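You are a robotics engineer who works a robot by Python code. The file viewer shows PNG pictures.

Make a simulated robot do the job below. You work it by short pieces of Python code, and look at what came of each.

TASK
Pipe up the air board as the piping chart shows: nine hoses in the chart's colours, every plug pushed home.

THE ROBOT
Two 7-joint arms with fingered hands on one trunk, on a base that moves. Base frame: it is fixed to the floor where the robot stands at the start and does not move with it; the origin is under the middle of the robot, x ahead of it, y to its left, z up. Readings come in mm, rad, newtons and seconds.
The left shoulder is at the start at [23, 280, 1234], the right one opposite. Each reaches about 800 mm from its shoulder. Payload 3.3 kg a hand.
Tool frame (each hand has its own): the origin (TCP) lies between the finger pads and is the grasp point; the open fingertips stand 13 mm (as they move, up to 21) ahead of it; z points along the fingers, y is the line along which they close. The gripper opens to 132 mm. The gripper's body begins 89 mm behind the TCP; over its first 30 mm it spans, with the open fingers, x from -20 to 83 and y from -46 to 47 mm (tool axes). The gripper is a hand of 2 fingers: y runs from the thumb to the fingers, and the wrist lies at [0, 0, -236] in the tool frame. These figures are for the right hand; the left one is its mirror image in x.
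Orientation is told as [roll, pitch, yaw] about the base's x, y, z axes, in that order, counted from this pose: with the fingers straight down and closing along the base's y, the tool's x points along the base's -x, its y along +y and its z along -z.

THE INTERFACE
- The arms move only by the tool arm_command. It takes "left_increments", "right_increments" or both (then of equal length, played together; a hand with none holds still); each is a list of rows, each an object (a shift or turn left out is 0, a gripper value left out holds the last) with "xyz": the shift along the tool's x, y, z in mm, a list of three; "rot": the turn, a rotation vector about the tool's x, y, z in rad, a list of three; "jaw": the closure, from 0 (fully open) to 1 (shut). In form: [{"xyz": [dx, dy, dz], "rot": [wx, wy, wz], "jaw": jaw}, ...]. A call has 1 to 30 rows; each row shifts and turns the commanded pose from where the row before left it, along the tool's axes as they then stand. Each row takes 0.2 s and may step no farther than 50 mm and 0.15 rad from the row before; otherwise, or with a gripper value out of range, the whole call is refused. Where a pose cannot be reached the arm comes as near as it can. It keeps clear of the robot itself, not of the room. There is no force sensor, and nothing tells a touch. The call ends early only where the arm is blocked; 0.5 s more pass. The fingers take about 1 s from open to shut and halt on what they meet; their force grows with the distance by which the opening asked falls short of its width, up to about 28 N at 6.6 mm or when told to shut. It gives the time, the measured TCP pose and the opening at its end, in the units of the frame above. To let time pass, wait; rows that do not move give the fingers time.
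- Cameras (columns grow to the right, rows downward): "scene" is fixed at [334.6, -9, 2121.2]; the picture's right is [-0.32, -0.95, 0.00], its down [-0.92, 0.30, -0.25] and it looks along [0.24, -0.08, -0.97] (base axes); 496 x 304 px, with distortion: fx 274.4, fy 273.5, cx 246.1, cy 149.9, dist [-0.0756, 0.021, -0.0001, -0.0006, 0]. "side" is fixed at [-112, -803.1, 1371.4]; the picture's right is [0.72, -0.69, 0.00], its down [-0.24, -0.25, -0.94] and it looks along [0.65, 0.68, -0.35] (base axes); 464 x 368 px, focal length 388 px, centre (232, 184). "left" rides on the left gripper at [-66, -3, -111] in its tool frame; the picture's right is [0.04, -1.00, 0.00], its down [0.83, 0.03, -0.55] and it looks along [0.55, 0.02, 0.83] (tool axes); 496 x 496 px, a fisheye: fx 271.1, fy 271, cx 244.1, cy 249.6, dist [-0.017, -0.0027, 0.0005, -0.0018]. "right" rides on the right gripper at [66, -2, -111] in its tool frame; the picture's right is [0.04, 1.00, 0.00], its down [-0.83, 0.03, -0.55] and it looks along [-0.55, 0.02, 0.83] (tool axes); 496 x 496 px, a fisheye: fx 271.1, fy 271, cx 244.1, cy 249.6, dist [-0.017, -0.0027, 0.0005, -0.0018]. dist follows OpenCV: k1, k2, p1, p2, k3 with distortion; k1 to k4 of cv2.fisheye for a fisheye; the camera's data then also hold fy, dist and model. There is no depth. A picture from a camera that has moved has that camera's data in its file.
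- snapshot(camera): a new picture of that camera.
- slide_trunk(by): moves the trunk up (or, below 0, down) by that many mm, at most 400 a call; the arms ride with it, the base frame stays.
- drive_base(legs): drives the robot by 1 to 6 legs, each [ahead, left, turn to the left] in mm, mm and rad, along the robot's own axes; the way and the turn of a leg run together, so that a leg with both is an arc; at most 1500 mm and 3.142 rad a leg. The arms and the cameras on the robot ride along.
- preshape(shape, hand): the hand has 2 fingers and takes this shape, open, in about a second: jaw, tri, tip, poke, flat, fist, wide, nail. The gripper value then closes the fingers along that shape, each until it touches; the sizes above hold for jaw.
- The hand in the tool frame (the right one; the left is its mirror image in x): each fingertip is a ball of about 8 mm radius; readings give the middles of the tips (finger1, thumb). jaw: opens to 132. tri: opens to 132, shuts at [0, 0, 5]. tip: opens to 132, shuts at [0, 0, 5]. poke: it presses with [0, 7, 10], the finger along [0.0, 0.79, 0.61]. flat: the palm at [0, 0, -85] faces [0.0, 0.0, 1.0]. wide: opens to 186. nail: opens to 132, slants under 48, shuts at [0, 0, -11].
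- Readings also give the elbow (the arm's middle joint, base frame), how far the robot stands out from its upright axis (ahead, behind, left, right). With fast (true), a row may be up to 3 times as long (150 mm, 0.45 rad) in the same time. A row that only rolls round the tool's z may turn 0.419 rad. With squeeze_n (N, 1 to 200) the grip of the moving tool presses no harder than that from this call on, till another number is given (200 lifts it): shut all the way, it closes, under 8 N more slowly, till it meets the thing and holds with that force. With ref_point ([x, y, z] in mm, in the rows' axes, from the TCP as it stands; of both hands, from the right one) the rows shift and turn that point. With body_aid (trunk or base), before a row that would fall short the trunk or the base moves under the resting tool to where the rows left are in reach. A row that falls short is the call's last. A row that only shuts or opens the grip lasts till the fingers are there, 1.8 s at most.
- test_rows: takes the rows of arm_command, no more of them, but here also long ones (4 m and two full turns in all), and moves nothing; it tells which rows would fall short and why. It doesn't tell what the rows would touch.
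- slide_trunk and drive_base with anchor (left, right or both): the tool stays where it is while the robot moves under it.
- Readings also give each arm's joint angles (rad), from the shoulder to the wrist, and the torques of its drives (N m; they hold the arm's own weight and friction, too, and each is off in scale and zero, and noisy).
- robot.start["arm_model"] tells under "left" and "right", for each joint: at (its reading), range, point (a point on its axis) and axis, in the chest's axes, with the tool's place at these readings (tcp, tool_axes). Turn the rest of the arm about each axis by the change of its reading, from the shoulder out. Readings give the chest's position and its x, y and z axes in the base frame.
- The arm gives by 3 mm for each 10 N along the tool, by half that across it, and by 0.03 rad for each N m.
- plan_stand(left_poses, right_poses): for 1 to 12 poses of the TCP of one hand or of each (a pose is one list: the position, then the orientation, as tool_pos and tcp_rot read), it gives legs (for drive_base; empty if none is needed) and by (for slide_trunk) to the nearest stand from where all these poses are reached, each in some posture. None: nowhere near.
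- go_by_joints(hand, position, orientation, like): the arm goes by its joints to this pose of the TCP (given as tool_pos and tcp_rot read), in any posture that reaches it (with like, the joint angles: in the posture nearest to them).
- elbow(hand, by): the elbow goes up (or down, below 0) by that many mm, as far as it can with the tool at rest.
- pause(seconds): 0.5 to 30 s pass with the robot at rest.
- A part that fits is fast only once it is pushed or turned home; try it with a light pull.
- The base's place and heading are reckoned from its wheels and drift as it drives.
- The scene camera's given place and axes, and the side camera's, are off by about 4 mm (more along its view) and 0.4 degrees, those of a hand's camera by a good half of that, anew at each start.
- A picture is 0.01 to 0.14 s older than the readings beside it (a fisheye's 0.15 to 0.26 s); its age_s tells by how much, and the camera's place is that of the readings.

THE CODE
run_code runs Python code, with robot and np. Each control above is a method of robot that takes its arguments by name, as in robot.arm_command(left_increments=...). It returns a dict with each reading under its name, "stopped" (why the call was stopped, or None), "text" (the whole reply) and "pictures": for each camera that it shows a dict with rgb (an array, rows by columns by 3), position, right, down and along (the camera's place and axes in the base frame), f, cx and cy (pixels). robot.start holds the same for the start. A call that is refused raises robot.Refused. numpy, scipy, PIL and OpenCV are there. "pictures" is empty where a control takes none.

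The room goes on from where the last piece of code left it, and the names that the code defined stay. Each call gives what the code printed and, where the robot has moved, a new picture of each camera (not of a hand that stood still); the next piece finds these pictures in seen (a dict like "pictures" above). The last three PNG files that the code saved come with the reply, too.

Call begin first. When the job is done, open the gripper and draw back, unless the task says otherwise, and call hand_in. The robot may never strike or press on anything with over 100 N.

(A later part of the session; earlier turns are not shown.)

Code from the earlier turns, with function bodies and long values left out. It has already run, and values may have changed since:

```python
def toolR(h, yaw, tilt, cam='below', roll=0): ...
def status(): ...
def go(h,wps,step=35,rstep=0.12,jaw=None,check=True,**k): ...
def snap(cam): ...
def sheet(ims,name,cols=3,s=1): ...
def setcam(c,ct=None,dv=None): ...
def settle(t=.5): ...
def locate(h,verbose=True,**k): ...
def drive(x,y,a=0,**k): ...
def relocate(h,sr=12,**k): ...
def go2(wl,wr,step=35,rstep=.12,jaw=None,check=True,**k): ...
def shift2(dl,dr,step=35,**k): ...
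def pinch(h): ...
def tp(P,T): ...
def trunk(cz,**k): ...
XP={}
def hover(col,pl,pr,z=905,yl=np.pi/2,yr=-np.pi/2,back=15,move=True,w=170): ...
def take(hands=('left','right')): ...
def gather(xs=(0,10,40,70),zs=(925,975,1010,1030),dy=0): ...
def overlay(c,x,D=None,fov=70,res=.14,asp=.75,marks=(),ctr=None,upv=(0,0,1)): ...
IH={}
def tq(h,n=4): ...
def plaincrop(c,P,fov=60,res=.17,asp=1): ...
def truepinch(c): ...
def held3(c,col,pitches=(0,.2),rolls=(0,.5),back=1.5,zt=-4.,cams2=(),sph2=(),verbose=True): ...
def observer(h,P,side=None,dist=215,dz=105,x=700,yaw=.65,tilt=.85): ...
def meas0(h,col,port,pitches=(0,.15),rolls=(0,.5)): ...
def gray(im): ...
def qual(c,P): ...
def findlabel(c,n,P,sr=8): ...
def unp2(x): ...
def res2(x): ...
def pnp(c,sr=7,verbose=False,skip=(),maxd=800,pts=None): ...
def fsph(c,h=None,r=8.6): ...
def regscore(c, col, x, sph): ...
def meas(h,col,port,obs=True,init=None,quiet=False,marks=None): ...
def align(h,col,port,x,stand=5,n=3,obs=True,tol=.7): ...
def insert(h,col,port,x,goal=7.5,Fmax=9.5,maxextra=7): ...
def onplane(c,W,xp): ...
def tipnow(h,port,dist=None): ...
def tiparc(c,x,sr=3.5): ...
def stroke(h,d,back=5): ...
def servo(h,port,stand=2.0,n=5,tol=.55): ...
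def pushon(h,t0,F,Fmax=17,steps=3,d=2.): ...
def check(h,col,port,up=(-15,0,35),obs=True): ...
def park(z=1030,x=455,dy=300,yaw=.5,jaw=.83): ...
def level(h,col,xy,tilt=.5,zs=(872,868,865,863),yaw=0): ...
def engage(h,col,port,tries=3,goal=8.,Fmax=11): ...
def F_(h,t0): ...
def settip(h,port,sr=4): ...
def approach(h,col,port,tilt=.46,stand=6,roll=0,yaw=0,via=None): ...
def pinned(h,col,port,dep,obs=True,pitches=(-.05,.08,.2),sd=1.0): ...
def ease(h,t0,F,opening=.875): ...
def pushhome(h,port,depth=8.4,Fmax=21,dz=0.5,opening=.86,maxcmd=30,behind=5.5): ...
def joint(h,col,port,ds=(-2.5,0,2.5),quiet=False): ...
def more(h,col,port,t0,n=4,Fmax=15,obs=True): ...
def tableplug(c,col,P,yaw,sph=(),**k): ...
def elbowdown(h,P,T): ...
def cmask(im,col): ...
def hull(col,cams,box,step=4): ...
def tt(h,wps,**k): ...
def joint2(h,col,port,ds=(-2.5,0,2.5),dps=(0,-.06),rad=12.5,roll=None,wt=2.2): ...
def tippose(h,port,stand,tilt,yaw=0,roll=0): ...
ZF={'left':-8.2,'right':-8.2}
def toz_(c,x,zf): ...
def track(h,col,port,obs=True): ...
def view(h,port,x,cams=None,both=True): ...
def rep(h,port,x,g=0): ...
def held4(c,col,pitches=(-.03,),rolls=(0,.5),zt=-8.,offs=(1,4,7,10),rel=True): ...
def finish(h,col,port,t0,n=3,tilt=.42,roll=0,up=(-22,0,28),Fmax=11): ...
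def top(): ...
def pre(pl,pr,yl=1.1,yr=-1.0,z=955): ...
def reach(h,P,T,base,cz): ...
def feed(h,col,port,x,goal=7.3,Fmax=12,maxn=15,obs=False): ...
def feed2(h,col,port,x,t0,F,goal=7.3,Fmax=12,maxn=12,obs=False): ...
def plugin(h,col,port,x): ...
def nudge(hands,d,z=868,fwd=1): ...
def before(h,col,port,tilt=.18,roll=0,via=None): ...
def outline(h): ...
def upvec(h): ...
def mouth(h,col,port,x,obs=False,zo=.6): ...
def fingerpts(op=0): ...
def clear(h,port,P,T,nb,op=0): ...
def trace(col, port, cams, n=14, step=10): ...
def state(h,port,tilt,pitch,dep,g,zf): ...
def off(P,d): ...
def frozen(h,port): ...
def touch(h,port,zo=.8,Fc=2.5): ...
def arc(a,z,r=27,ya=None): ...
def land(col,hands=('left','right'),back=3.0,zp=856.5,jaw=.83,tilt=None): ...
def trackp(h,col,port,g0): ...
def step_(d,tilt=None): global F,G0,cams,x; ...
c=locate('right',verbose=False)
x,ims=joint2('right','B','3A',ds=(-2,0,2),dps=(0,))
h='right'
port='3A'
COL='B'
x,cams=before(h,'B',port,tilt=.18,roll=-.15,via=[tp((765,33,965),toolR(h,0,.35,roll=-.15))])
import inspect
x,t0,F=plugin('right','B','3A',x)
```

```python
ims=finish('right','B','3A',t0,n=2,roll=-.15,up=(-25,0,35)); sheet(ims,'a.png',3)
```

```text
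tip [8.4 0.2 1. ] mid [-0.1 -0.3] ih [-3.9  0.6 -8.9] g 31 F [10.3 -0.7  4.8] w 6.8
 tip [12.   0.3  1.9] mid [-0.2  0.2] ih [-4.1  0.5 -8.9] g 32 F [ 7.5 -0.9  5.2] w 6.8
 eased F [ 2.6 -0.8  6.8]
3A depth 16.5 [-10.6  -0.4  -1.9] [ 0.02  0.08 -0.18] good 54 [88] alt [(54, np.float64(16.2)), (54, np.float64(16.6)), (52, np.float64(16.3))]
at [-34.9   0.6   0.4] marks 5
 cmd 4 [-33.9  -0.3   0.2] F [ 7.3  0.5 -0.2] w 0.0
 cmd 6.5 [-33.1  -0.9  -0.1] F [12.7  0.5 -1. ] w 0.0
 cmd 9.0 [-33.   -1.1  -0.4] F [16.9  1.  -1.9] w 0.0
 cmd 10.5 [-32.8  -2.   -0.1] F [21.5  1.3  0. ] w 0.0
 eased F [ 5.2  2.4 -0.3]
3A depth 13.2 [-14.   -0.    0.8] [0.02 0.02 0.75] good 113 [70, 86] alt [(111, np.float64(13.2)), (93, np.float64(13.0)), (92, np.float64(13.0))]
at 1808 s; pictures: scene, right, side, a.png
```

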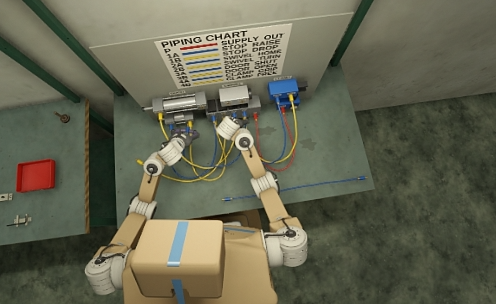

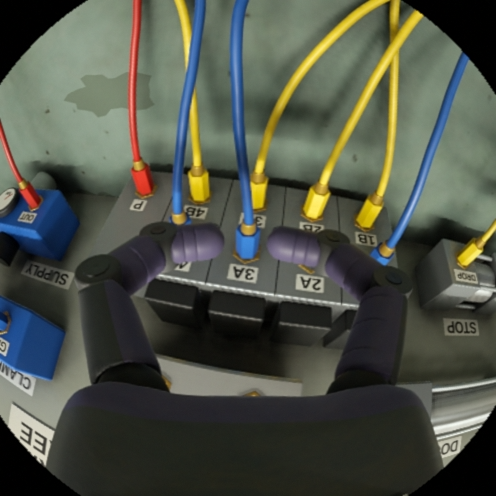

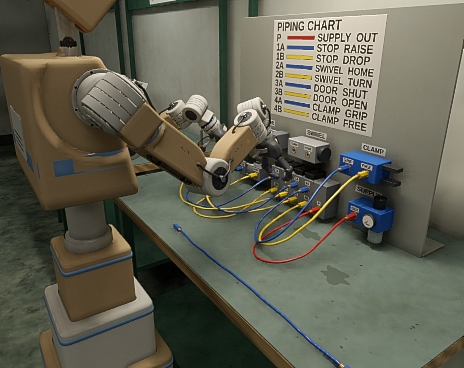

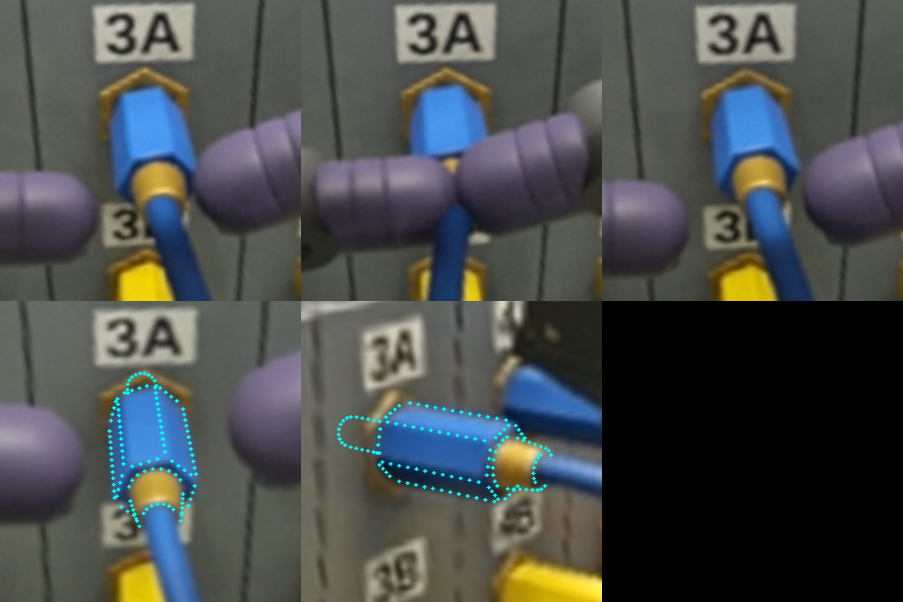

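```python
print(pinch('left'),pinch('right'))
```

```text
[750.393 239.091 993.077] [760.635  32.989 975.048]
at 1808 s; pictures: none, as the robot has not moved
```

```python
go('right',[tp((740,25,1000),toolR('right',0,.55)),tp((700,0,1010),toolR('right',0,.62))],step=15,rstep=.06)
go('left',[tp((735,240,1000),toolR('left',-.15,.7))],step=10,rstep=.05)
trunk(1345);status()
r=drive(216,-20);print(r['stopped']);status()
c=relocate('left');c=relocate('right')
x=held4(locate('left',verbose=False),'B',offs=(2,5),pitches=(0,),rolls=(0,),zt=-8.2)
sheet([overlay(locate('left',verbose=False),x,fov=60,res=.2,asp=1)],'a.png',1)
```

```text
t 1813.7 base [215.605 204.204   0.002] chest [ 221.845  202.44  1342.6  ] out [539.0, 299.0, 337.0, 337.0]
left [ 743.   239.4 1079.7] z [ 0.635 -0.1   -0.766] y [-0.155 -0.988  0.001] w 8.0 q [ 0.68 -0.12 -0.57  1.62 -0.51 -1.62 -0.61] el [ 437.  432. 1132.]
right [ 706.3   -0.3 1090.7] z [ 0.582 -0.005 -0.813] y [-0.001  1.    -0.007] w 19.8 q [ 0.44 -0.09 -0.12  2.03 -0.38 -1.88 -1.11] el [ 380.  -50. 1092.]
None
t 1815.9 base [220.079 -28.363   0.004] chest [ 221.544  -24.826 1343.2  ] out [538.0, 298.0, 337.0, 338.0]
left [ 744.1   14.9 1081.9] z [ 0.635 -0.097 -0.766] y [-0.151 -0.989  0.   ] w 8.0 q [ 0.68 -0.12 -0.57  1.62 -0.51 -1.62 -0.61] el [ 435.  207. 1135.]
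right [ 708.7 -225.6 1090.9] z [ 0.583  0.005 -0.813] y [-0.008  1.     0.   ] w 19.8 q [ 0.44 -0.1  -0.12  2.04 -0.38 -1.88 -1.11] el [ 376. -273. 1095.]
pnp ['LSHUT', 'SHUT', 'LDROP', 'LGRIP', 'LFREE', 'LOUT', 'LP', 'L4A', 'L2A', '2A', 'L2B', 'L1A'] dp [-0.46  0.02  0.74] dr [-1.  -2.2  0.7] rms 0.05
pnp ['LTURN', 'LFREE', 'LP', 'L4A', 'LHOME', 'HOME', 'L2A', 'L3A'] dp [-0.64  0.02  0.49] dr [-3.2  1.5 -1.8] rms 0.05
left tilt 0.70 plug [ 741.6    17.86 1090.12   -0.17    0.7    -0.42] inhand [ 3.8 -1.8 -8.2] good 39 alt [(37, 0.7)] w 8.0
at 1818 s; pictures: scene, right, left, side, a.png
```

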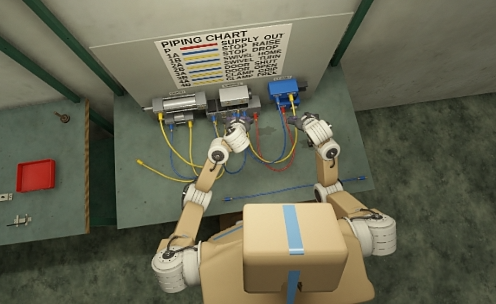

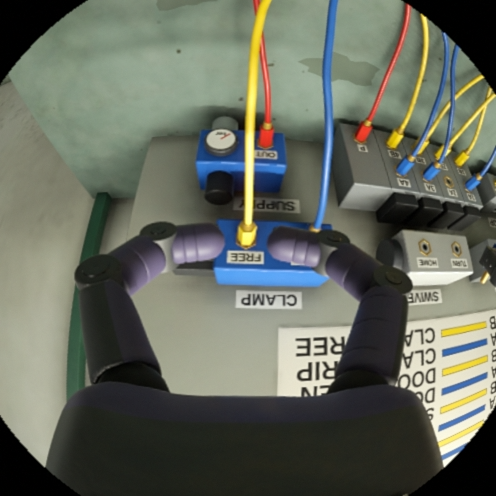

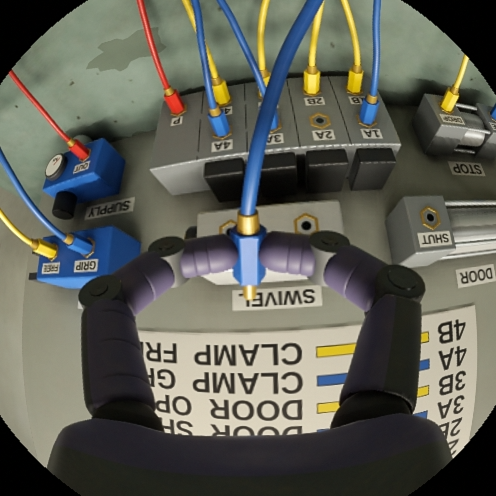

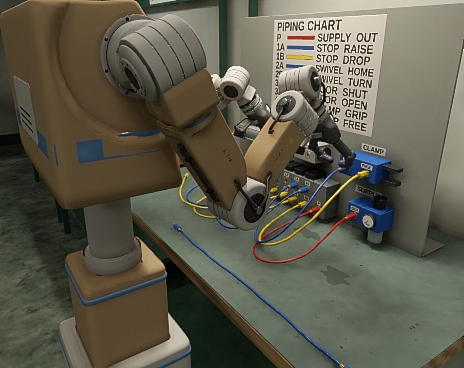

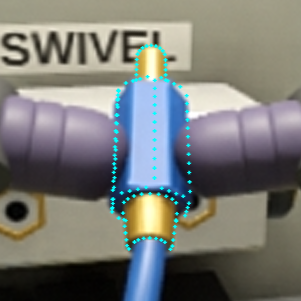

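```python
h='left';port='SHUT';COL='B'
print(tt('left',[tp((750,160,1070),toolR('left',0,.45)),tippose('left','SHUT',20,.13)]))
print(tt('right',[tp((740,-80,1095),toolR('right',.3,.7))]))
x,cams=before('left','B','SHUT',tilt=.13,via=[tp((750,160,1070),toolR('left',0,.45))])
sheet(view(h,port,x,cams),'a.png',2);status()
```

```text
ok
ok
left tip [-22.6  -2.1  -0.2] ypr [-0.01  0.14 -0.32] ih [ 3.5 -1.5 -8.2] g 39 w 6.9
left tip [-8.   0.6  1.7] ypr [-0.01  0.14 -0.31] ih [ 3.4 -1.5 -8.2] g 31 w 6.9
t 1825.2 base [219.19  -27.673   0.004] chest [ 221.587  -23.146 1343.4  ] out [597.0, 298.0, 339.0, 337.0]
left [ 786.2  160.5 1036.4] z [ 0.132  0.002 -0.991] y [ 0.002 -1.    -0.002] w 6.9 q [ 1.03 -0.14 -0.01  0.85 -0.43 -1.76 -1.03] el [ 496.  212. 1219.]
right [ 707.5 -224.1 1091.7] z [ 0.583  0.004 -0.813] y [-0.008  1.     0.   ] w 19.8 q [ 0.44 -0.1  -0.12  2.04 -0.38 -1.89 -1.11] el [ 378. -274. 1093.]
at 1825 s; pictures: scene, left, side, a.png
```

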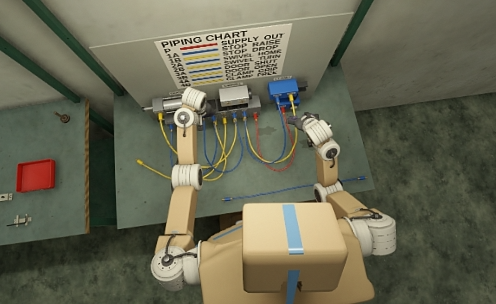

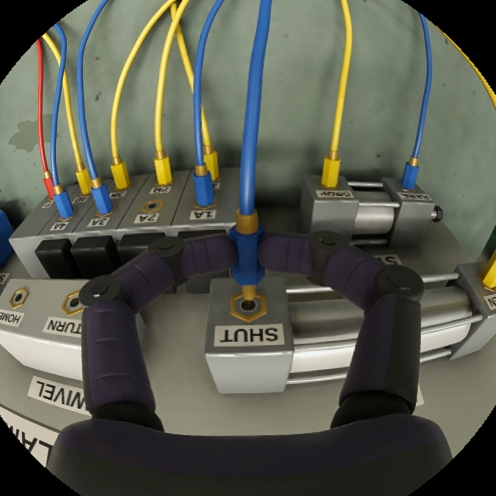

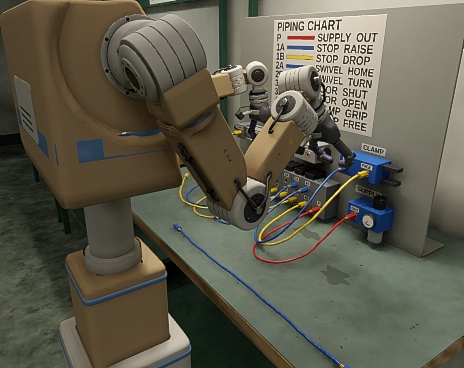

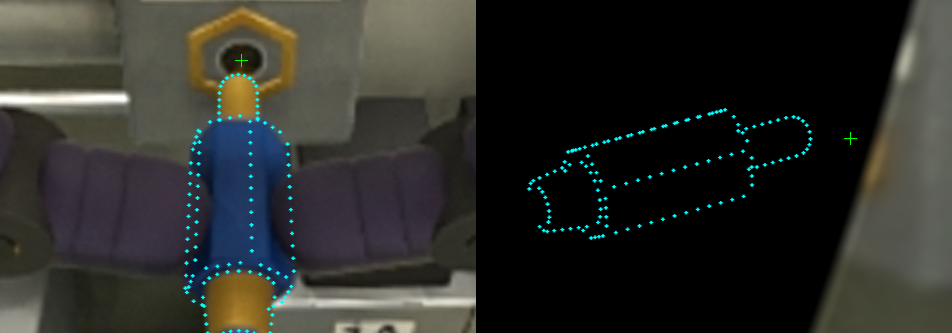

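```python
go('right',[tp((735,-75,1095),toolR('right',.3,.7))],step=20,rstep=.06)
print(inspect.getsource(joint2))
o=joint2('left','B','SHUT')
print(type(o),ZF)
```

```text
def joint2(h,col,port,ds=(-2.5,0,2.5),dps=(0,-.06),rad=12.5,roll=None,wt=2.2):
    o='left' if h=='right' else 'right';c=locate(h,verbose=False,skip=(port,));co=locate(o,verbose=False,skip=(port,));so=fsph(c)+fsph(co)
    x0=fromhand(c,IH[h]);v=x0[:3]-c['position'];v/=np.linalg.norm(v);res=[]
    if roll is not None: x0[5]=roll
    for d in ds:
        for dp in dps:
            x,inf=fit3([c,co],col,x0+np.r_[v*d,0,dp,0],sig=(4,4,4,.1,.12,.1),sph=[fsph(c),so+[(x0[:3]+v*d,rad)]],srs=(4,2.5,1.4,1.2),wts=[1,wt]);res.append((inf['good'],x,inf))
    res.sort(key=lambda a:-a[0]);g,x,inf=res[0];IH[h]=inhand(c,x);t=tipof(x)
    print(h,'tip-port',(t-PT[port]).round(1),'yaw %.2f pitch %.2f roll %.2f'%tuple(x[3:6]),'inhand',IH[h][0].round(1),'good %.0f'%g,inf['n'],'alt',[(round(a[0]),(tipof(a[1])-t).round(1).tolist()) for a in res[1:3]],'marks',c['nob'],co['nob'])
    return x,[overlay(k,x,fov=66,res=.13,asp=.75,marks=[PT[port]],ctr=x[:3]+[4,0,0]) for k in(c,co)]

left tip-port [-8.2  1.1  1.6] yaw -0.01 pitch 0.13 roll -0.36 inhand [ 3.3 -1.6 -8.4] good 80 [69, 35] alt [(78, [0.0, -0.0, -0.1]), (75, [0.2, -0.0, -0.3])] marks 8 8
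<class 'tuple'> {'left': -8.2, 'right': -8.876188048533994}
at 1828 s; pictures: scene, right, side
```

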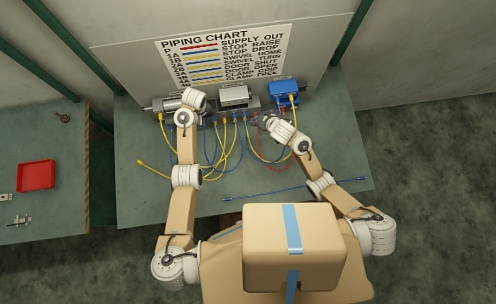

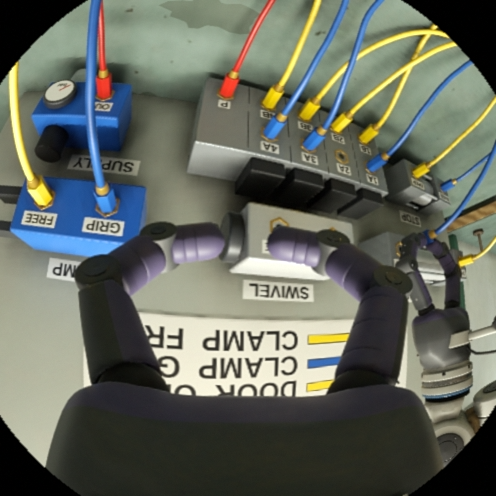

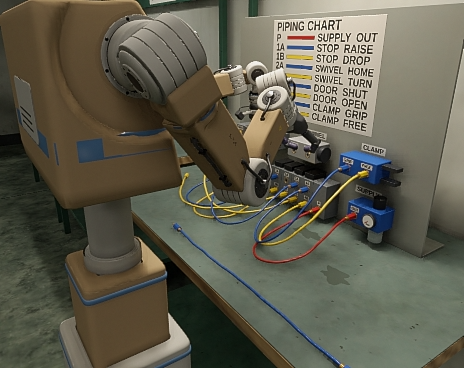

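```python
x=o[0];ZF['left']=-8.3
x,t0,F=plugin('left','B','SHUT',x)
```

```text
tip [-2.7  0.1  0.1] mid [ 0.5 -3.4] yaw -0.01 pitch 0.13 ih [ 3.3 -1.7 -8.3] g 28 F [0. 0. 0.] w 6.9 q4 0.79
 tip [-1.   0.5  1.2] mid [ 0.9 -2.8] yaw -0.02 pitch 0.15 ih [ 3.5 -1.7 -8.3] g 34 F [ 0.1  0.1 -0.5] w 6.9 q4 0.77
 tip [0.7 0.4 1.1] mid [ 0.7 -2.8] yaw -0.01 pitch 0.14 ih [ 3.4 -1.7 -8.3] g 31 F [ 1.7  0.8 -0.5] w 6.9 q4 0.74
 tip [2.  0.1 0.8] mid [ 0.4 -3.3] yaw -0.01 pitch 0.15 ih [ 3.4 -1.6 -8.3] g 35 F [3.6 0.9 0.1] w 6.9 q4 0.72
 in the mouth
 tip [ 2.8 -0.1  0.9] mid [ 0.1 -2.5] yaw -0.01 pitch 0.13 ih [ 3.3 -1.7 -8.3] g 35 F [ 5.5 -0.4  2.2] w 6.7 q4 0.70
 tip [ 3.4 -0.2  0.9] mid [ 0.1 -1.4] yaw -0.01 pitch 0.08 ih [ 3.2 -1.8 -8.3] g 33 F [ 4.  -0.6  4.9] w 6.4 q4 0.70
 tip [ 5.9 -0.1  1. ] mid [ 0.1 -1.1] yaw -0.01 pitch 0.08 ih [ 3.2 -1.8 -8.3] g 32 F [ 3.8 -0.5  4.5] w 6.3 q4 0.66
 tip [ 7.1 -0.1  1. ] mid [ 0.2 -0. ] yaw -0.01 pitch 0.04 ih [ 2.8 -1.7 -8.3] g 32 F [8.1 1.3 5.7] w 6.3 q4 0.62
 tip [ 7.7 -0.1  0.9] mid [ 0.2 -0.3] yaw -0.01 pitch 0.04 ih [ 2.8 -1.7 -8.3] g 33 F [11.7  1.4  4.1] w 6.3 q4 0.60
at 1841 s; pictures: scene, left, side, a.png
```

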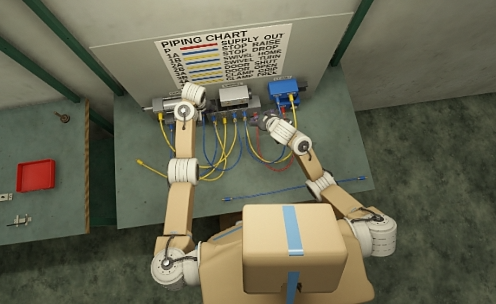

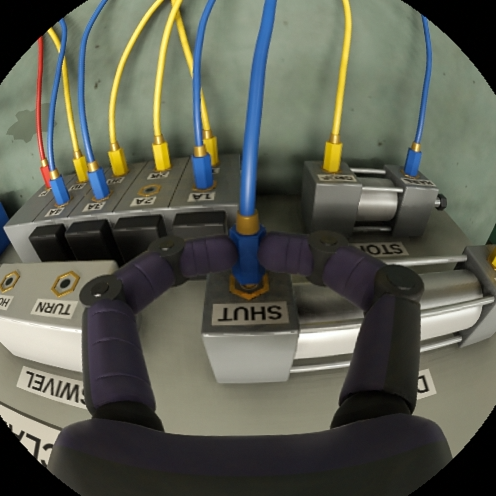

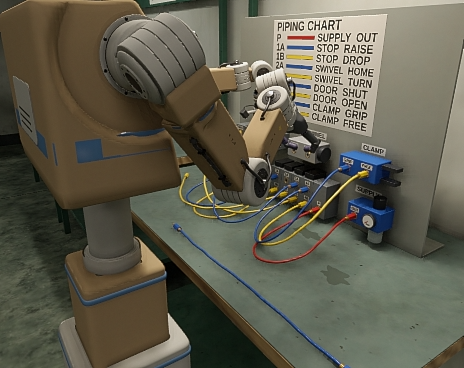

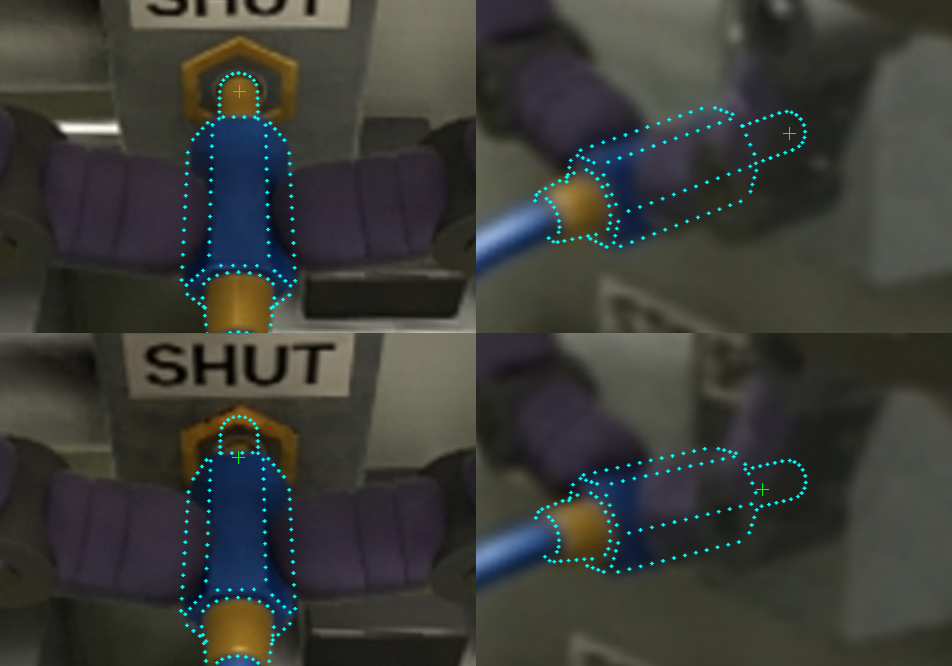

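```python
ims=finish('left','B','SHUT',t0,n=2,roll=0,up=(-22,0,28)); sheet(ims,'a.png',3)
```

```text
tip [ 8.5 -0.1  0.9] mid [ 0.4 -0.2] ih [ 2.6 -1.6 -8.3] g 32 F [14.5  2.8  4.3] w 6.3
 eased F [0.  0.1 5.1]
SHUT depth 12.1 [-15.1   0.2  -1.6] [-0.01  0.06 -0.02] good 50 [81] alt [(50, np.float64(12.5)), (49, np.float64(12.3)), (32, np.float64(5.2))]
at [-33.5  -0.4   0.1] marks 12
 cmd 4 [-34.1  -0.5   0. ] F [12.1  0.5  2.4] w 9.1
 cmd 6.5 [-30.8  -0.1   0.1] F [9.3 0.9 2.1] w 7.9
 cmd 9.0 [-30.   -0.    0.1] F [15.7  2.4  1.9] w 7.9
 cmd 10.5 [-29.9  -0.1   0.2] F [22.   2.1  3.3] w 7.9
 eased F [2.8 0.9 0.2]
SHUT depth 13.4 [-13.7   0.2  -0.1] [ 0.    0.06 -0.17] good 91 [73, 66] alt [(91, np.float64(13.3)), (79, np.float64(13.5)), (76, np.float64(13.5))]
at 1862 s; pictures: scene, left, side, a.png
```

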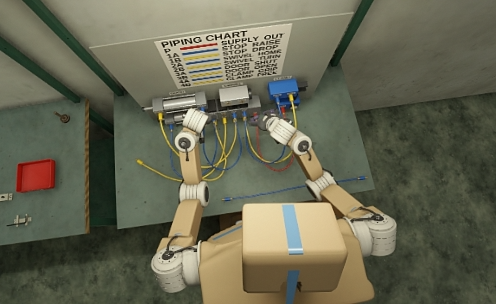

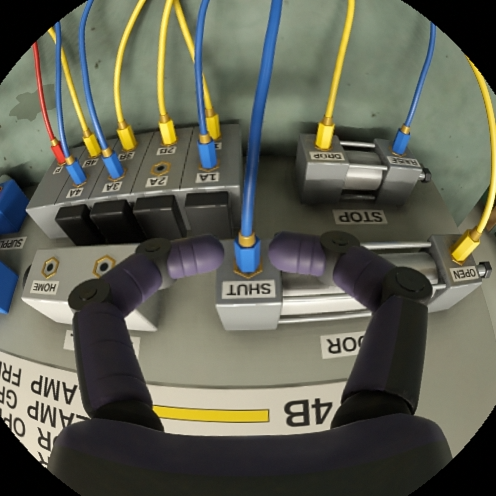

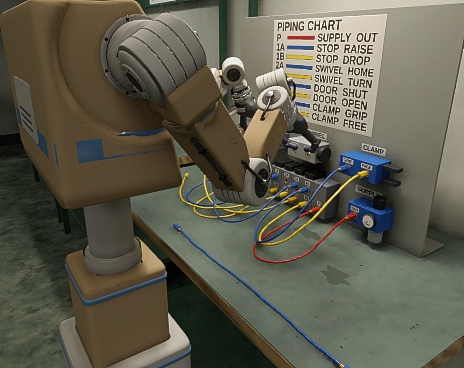

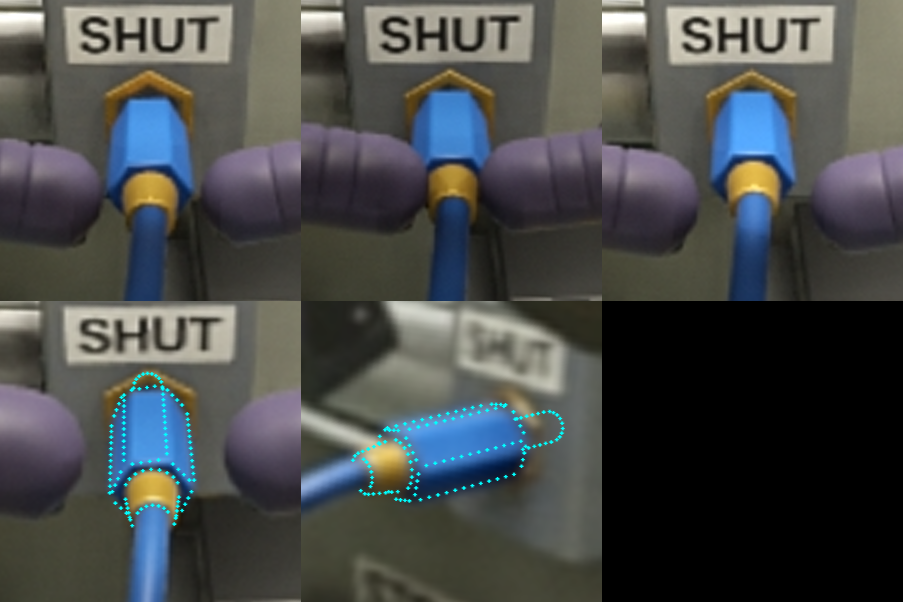

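```python
go2([tp((740,165,1105),toolR('left',0,.62)),tp((690,230,1110),toolR('left',.3,.62))],[tp((720,-160,1110),toolR('right',.1,.65)),tp((690,-290,1110),toolR('right',-.3,.62))],step=25,rstep=.08)
trunk(1425)
r=drive(55,-197);print(r['stopped']);status()
c=relocate('right');c=relocate('left')
top()
```

```text
None
t 1869.1 base [  55.102 -191.149   -0.001] chest [  59.972 -190.529 1422.5  ] out [498.0, 310.0, 339.0, 353.0]
left [ 538.7   60.2 1184.5] z [ 0.559  0.169 -0.812] y [ 0.287 -0.958 -0.002] w 17.5 q [ 0.49  0.04 -0.19  2.06 -0.36 -2.   -0.8 ] el [ 234.   97. 1181.]
right [ 535.6 -468.5 1180. ] z [ 0.555 -0.175 -0.813] y [0.302 0.953 0.002] w 19.8 q [ 0.48  0.09 -0.16  2.08 -0.27 -1.98 -0.91] el [ 216. -493. 1176.]
pnp ['LGRIP', 'LFREE', 'LOUT'] dp [-1.4  -2.14  2.22] dr [-1.5  0.3  0.2] rms 0.03
pnp ['TURN', 'LGRIP', 'LFREE', 'LOUT', 'L4A', 'HOME', 'L2A', 'L3A', 'L1A'] dp [-0.92 -1.08 -0.03] dr [2.2 1.2 3.8] rms 0.04
at 1870 s; pictures: scene, right, left, side, t.png
```

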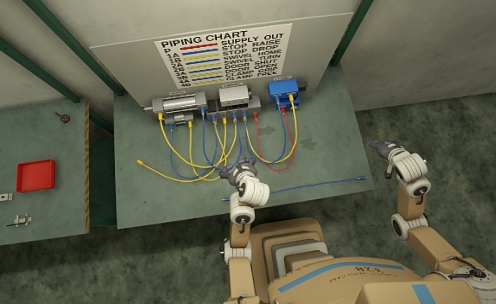

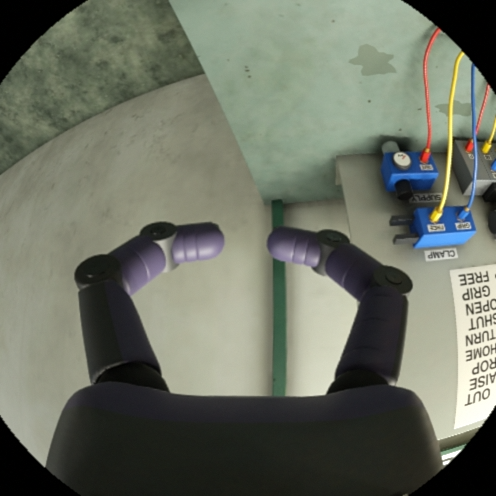

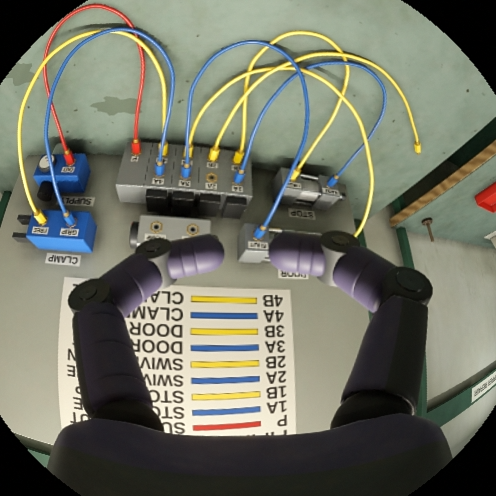

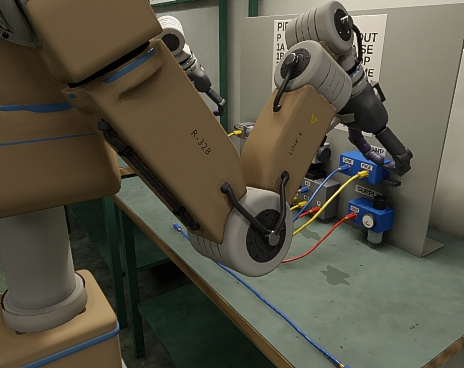

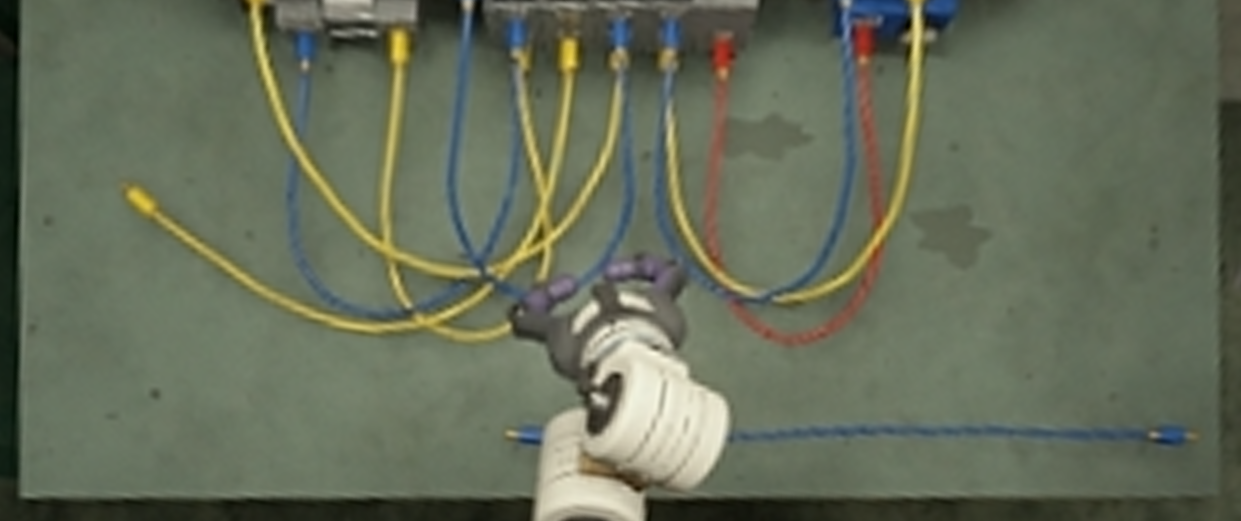

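```python
TILT=.42
pl=np.array([445.,122.]);pr=np.array([445.,-517.])
go2([tp((500,110,1070),toolR('left',.7,.55))],[tp((495,-500,1070),toolR('right',-.65,.55))],step=30,rstep=.1)
pre(pl,pr)
hover('B',pl,pr,yl=np.pi/2,yr=-np.pi/2,back=8)
status();print(XP)
```

```text
plug B [444.49 114.78 859.1    1.54   0.    -0.25] score 1.02 good 53
plug B [ 447.25 -515.01  859.1    -1.6     0.01   -0.12] score 1.02 good 56
t 1875.8 base [  53.309 -195.227    0.001] chest [  58.725 -194.799 1422.2  ] out [462.0, 310.0, 398.0, 401.0]
left [445.9 118.4 894.6] z [-0.     0.405 -0.914] y [1.    0.003 0.001] w 17.5 q [ 0.37  0.21 -0.58  1.25  0.01 -1.66  0.45] el [ 198.  133. 1165.]
right [ 443.1 -514.2  893.7] z [-0.002 -0.41  -0.912] y [ 1.     0.    -0.003] w 19.8 q [ 0.36  0.22 -0.6   1.26  0.09 -1.66  0.38] el [ 182. -519. 1162.]
{'left': array([444.487, 114.776, 859.1  ,   1.544,   0.003,  -0.246]), 'right': array([ 447.247, -515.014,  859.1  ,   -1.597,    0.014,   -0.123])}
at 1876 s; pictures: scene, right, left, side, p.png
```

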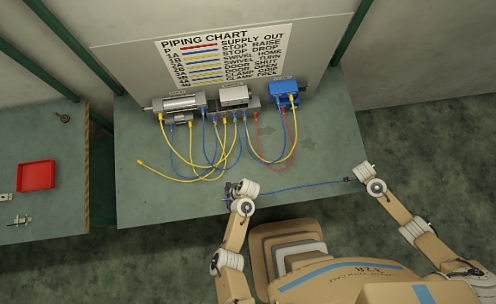

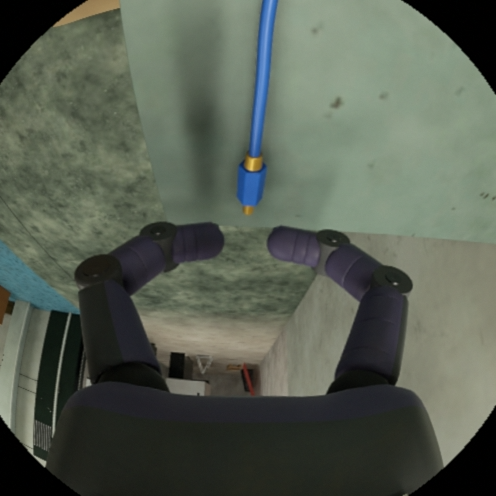

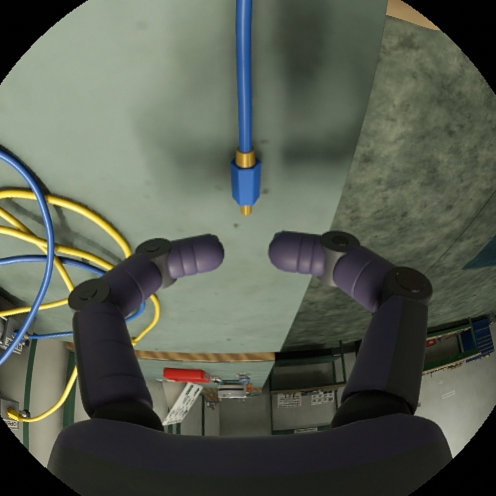

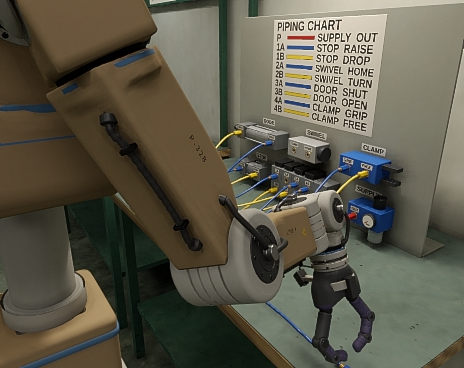

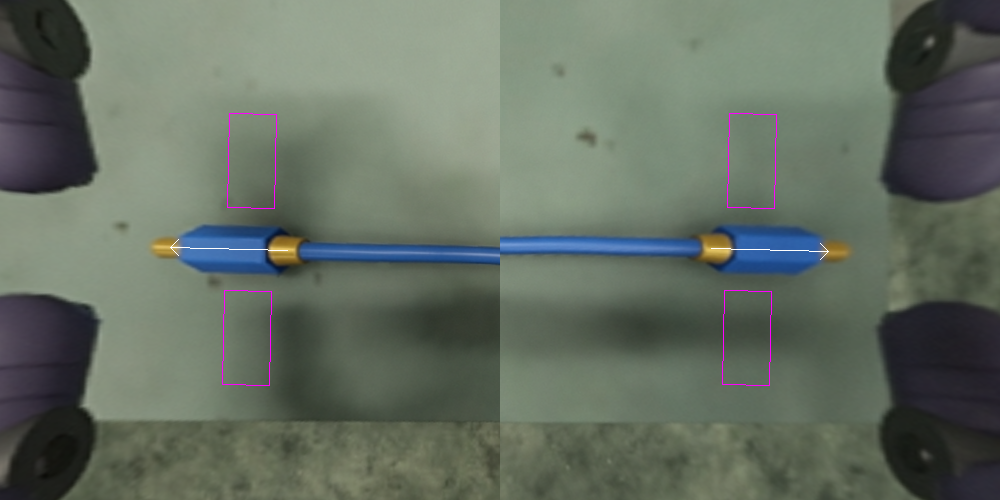

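```python
hands=('left','right')
ims=land('B',hands,back={'left':6,'right':4.5},zp=856)
ims+=take(hands)
for hh in hands: held4(locate(hh,verbose=False) if False else setcam(snap(hh)),'B',offs=(3,6),pitches=(-.42,),rolls=(0,.3),zt=-8.2) if False else None
sheet(ims,'a.png',2)
```

```text
left refit [-0.02  0.86 -0.    0.  ] good 54
right refit [-0.8  -0.46 -0.    0.  ] good 49
left pinch [444.3 108.9 857.3] err [-0.  -0.7 -1.8]
right pinch [ 446.6 -511.2  858.8] err [ 0.  -0.2 -0.3]
landed [444.4 113.4 847.3] w 22.7 tips [[-0.2, 18.9, -10.6], [-0.1, -18.7, -12.0]] d 37.6
landed [ 446.5 -515.7  848.8] w 23.0 tips [[-0.2, 18.8, -11.5], [0.2, -19.5, -11.7]] d 38.3
shut [444.1 112.7 847.5] w 13.5 tips [[0.0, 12.4, -11.9], [0.2, -14.3, -13.3]] d 26.7
shut [ 446.6 -513.6  847.9] w 13.5 tips [[-0.2, 13.1, -11.6], [0.0, -15.1, -12.1]] d 28.2
lifted [444.3 112.8 876. ] w 9.5 tips [[-0.6, 12.4, -12.4], [-0.1, -13.4, -11.8]] d 25.8
lifted [ 444.5 -513.9  872.9] w 8.8 tips [[0.4, 12.2, -11.2], [-0.1, -13.7, -11.1]] d 25.9
at 1886 s; pictures: scene, right, left, side, a.png
```

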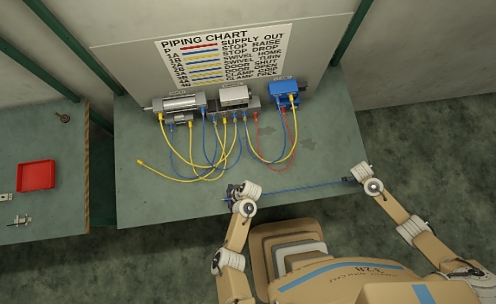

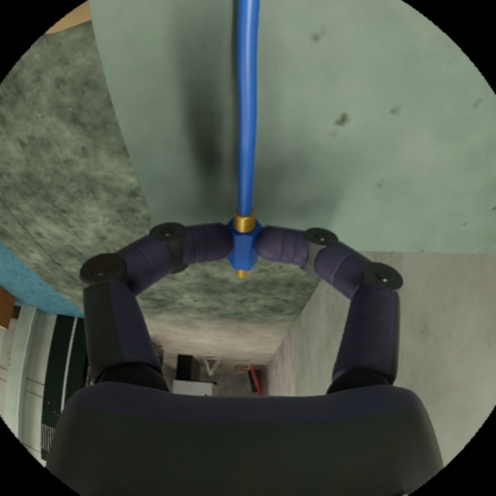

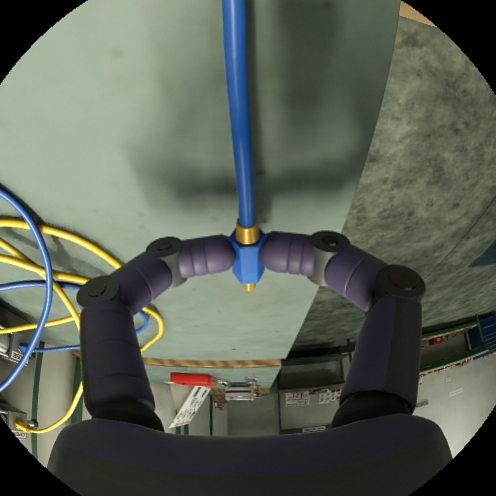

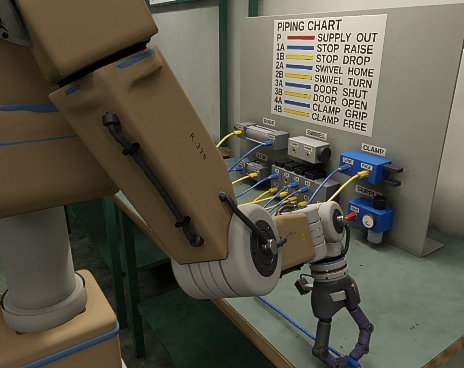

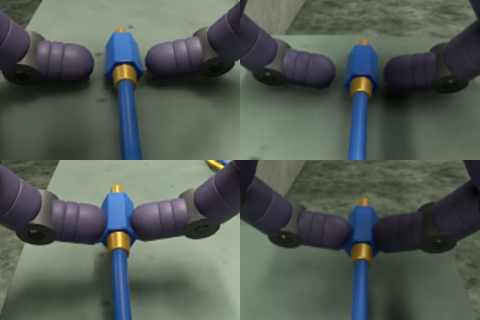

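```python
pl_,pr_=pinch('left'),pinch('right')
shift2([0,-3,955-pl_[2]],[0,3,955-pr_[2]],15)
TILT=.55
gather(xs=(5,25,45,65),zs=(995,1045,1085,1105))
status()
for hh in hands: 
    c=locate(hh,verbose=False);held4(c,'B',offs=(3,6),pitches=(0,-.15),rolls=(0,),zt=-8.2)
```

```text
t 1891.8 base [  53.309 -195.227    0.001] chest [  58.529 -194.836 1421.7  ] out [470.0, 310.0, 333.0, 335.0]
left [ 515.7   -2.9 1094.1] z [ 0.521  0.011 -0.854] y [ 0.008 -1.    -0.008] w 7.9 q [ 0.29  0.   -0.24  1.99 -0.38 -1.74 -0.96] el [ 180.   80. 1154.]
right [ 515.2 -386.  1095.3] z [ 0.526  0.004 -0.85 ] y [0.001 1.    0.005] w 8.0 q [ 0.29  0.02 -0.26  2.   -0.29 -1.74 -1.03] el [ 169. -467. 1152.]
left tilt 0.55 plug [ 517.95   -3.5  1104.28    0.01    0.54    0.08] inhand [ 5.2 -1.1 -8.2] good 47 alt [(46, 0.54), (46, 0.54), (45, 0.54)] w 7.9
right tilt 0.56 plug [ 516.25 -384.79 1105.39   -0.01    0.53    0.09] inhand [-4.4  1.1 -8.2] good 48 alt [(45, 0.51), (45, 0.53), (23, 0.44)] w 8.3
at 1893 s; pictures: scene, right, left, side
```

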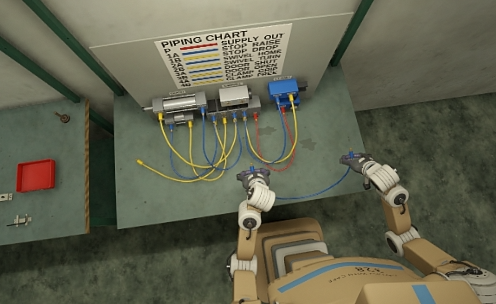

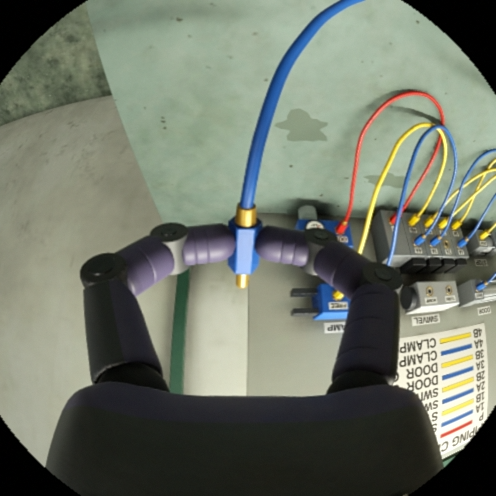

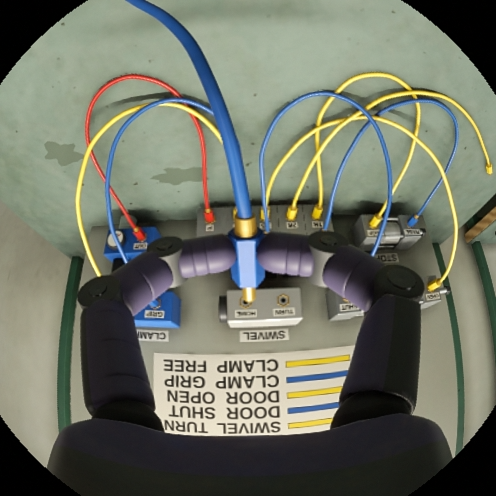

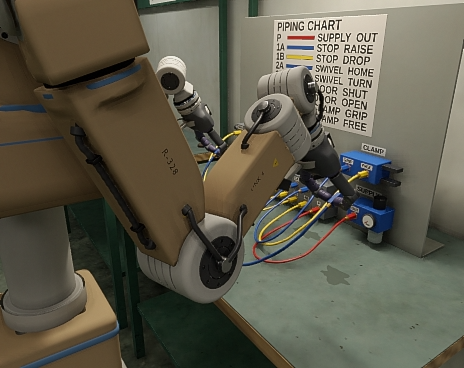

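```python
for tilt in (.1,.17,.25,.35):
  for (pitch,dep) in ((tilt,0),(tilt,2.5),(tilt*.5,5),(.04,8),(.03,12)):
    P,T=state('left','2A',tilt,pitch,dep,5.2,-8.2)
    print(tilt,round(pitch,2),dep,clear('left','2A',P,T,['1A','3A','SHUT']))
print()
for tilt in (.1,.17):
  for (pitch,dep) in ((tilt,0),(tilt,2.5),(.04,8)):
    P,T=state('right','3A',tilt,pitch,dep,5,-8.9)
    print(tilt,round(pitch,2),dep,clear('right','3A',P,T,['4A']))
```

```text
0.1 0.1 0 {'1A': (np.float64(2.5), np.float64(6.0), 0), '3A': (np.float64(2.4), np.float64(5.8), 0), 'SHUT': (np.float64(29.8), np.float64(32.2), 8)}
0.1 0.1 2.5 {'1A': (np.float64(1.7), np.float64(6.4), 0), '3A': (np.float64(1.5), np.float64(6.2), 0), 'SHUT': (np.float64(29.1), np.float64(32.2), 6)}
0.1 0.05 5 {'1A': (np.float64(2.2), np.float64(8.0), 0), '3A': (np.float64(2.0), np.float64(7.8), 0), 'SHUT': (np.float64(28.6), np.float64(32.2), 3)}
0.1 0.04 8 {'1A': (np.float64(2.2), np.float64(9.4), 0), '3A': (np.float64(2.0), np.float64(9.2), 0), 'SHUT': (np.float64(28.1), np.float64(32.3), 0)}
0.1 0.03 12 {'1A': (np.float64(2.4), np.float64(11.6), 0), '3A': (np.float64(2.2), np.float64(11.4), 0), 'SHUT': (np.float64(27.5), np.float64(32.4), 0)}
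0.17 0.17 0 {'1A': (np.float64(1.6), np.float64(4.5), 0), '3A': (np.float64(1.5), np.float64(4.3), 0), 'SHUT': (np.float64(32.5), np.float64(32.3), 16)}
0.17 0.17 2.5 {'1A': (np.float64(0.6), np.float64(4.7), 0), '3A': (np.float64(0.4), np.float64(4.6), 0), 'SHUT': (np.float64(31.6), np.float64(32.3), 13)}
0.17 0.09 5 {'1A': (np.float64(1.5), np.float64(6.9), 0), '3A': (np.float64(1.4), np.float64(6.8), 0), 'SHUT': (np.float64(30.7), np.float64(32.2), 11)}
0.17 0.04 8 {'1A': (np.float64(2.1), np.float64(8.9), 0), '3A': (np.float64(2.0), np.float64(8.7), 0), 'SHUT': (np.float64(29.8), np.float64(32.2), 8)}
0.17 0.03 12 {'1A': (np.float64(2.3), np.float64(11.0), 0), '3A': (np.float64(2.1), np.float64(10.8), 0), 'SHUT': (np.float64(28.8), np.float64(32.2), 4)}
0.25 0.25 0 {'1A': (np.float64(0.6), np.float64(2.7), 0), '3A': (np.float64(0.5), np.float64(2.6), 1), 'SHUT': (np.float64(36.6), np.float64(32.6), 25)}
0.25 0.25 2.5 {'1A': (np.float64(-0.6), np.float64(2.9), 0), '3A': (np.float64(-0.8), np.float64(2.7), 0), 'SHUT': (np.float64(35.4), np.float64(32.6), 22)}
0.25 0.12 5 {'1A': (np.float64(0.9), np.float64(5.7), 0), '3A': (np.float64(0.7), np.float64(5.6), 0), 'SHUT': (np.float64(34.3), np.float64(32.3), 20)}
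0.25 0.04 8 {'1A': (np.float64(2.1), np.float64(8.3), 0), '3A': (np.float64(1.9), np.float64(8.1), 0), 'SHUT': (np.float64(32.9), np.float64(32.2), 17)}
0.25 0.03 12 {'1A': (np.float64(2.2), np.float64(10.2), 0), '3A': (np.float64(2.0), np.float64(10.1), 0), 'SHUT': (np.float64(31.4), np.float64(32.2), 13)}
0.35 0.35 0 {'1A': (np.float64(-0.4), np.float64(0.4), 2), '3A': (np.float64(-0.6), np.float64(0.3), 2), 'SHUT': (np.float64(42.3), np.float64(33.4), 35)}
0.35 0.35 2.5 {'1A': (np.float64(-1.9), np.float64(0.4), 0), '3A': (np.float64(-2.0), np.float64(0.3), 0), 'SHUT': (np.float64(41.0), np.float64(33.5), 33)}
0.35 0.17 5 {'1A': (np.float64(0.2), np.float64(4.1), 0), '3A': (np.float64(0.0), np.float64(3.9), 0), 'SHUT': (np.float64(39.6), np.float64(32.6), 31)}
0.35 0.04 8 {'1A': (np.float64(2.0), np.float64(7.6), 0), '3A': (np.float64(1.8), np.float64(7.4), 0), 'SHUT': (np.float64(37.7), np.float64(32.3), 28)}
0.35 0.03 12 {'1A': (np.float64(1.9), np.float64(9.3), 0), '3A': (np.float64(1.7), np.float64(9.1), 0), 'SHUT': (np.float64(35.8), np.float64(32.3), 24)}

0.1 0.1 0 {'4A': (np.float64(1.8), np.float64(5.3), 0)}
0.1 0.1 2.5 {'4A': (np.float64(1.0), np.float64(5.8), 0)}
0.1 0.04 8 {'4A': (np.float64(1.5), np.float64(8.8), 0)}
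0.17 0.17 0 {'4A': (np.float64(0.9), np.float64(3.8), 0)}
0.17 0.17 2.5 {'4A': (np.float64(-0.1), np.float64(4.1), 0)}
0.17 0.04 8 {'4A': (np.float64(1.4), np.float64(8.3), 0)}
at 1893 s; pictures: none, as the robot has not moved
```

```python
r=drive(216,-95);print(r['stopped'])
c=relocate('left');c=relocate('right')
go2([tp((730,78,1050),toolR('left',0,.68))],[tp((705,-215,1085),toolR('right',.15,.8))],step=15,rstep=.06)
r=trunk(1260,anchor='both');print(r['stopped']);status()
print(tt('left',[tp((745,78,985),toolR('left',0,.42)),tippose('left','2A',20,.16),tippose('left','2A',-12,.16)]))
```

```text
None
pnp ['LOPEN', 'LTURN', 'LRAISE', 'LDROP', 'LGRIP', 'LFREE', 'LOUT', 'LP', 'L4A', '2A', 'L3A', 'L1A'] dp [ 1.48 -0.34  0.3 ] dr [ 0.  -1.7  3.9] rms 0.15
pnp ['LTURN', 'L4A', 'LHOME'] dp [0.43 0.6  0.21] dr [-2.5  1.2  0.3] rms 0.03
None
t 1901.1 base [207.669 -92.421   0.001] chest [ 219.281  -95.566 1261.1  ] out [530.0, 310.0, 337.0, 337.0]
left [ 735.7   76.6 1041.8] z [ 0.626 -0.    -0.779] y [ 0.004 -1.     0.003] w 7.2 q [ 0.59 -0.09 -0.22  1.92 -0.38 -1.86 -0.99] el [ 411.  156. 1036.]
right [ 710.3 -213.4 1078.4] z [ 0.709  0.111 -0.697] y [-0.152  0.988  0.002] w 7.2 q [ 0.57 -0.11 -0.37  2.07 -0.28 -1.86 -1.07] el [ 401. -334. 1032.]
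ok
at 1901 s; pictures: scene, right, left, side
```

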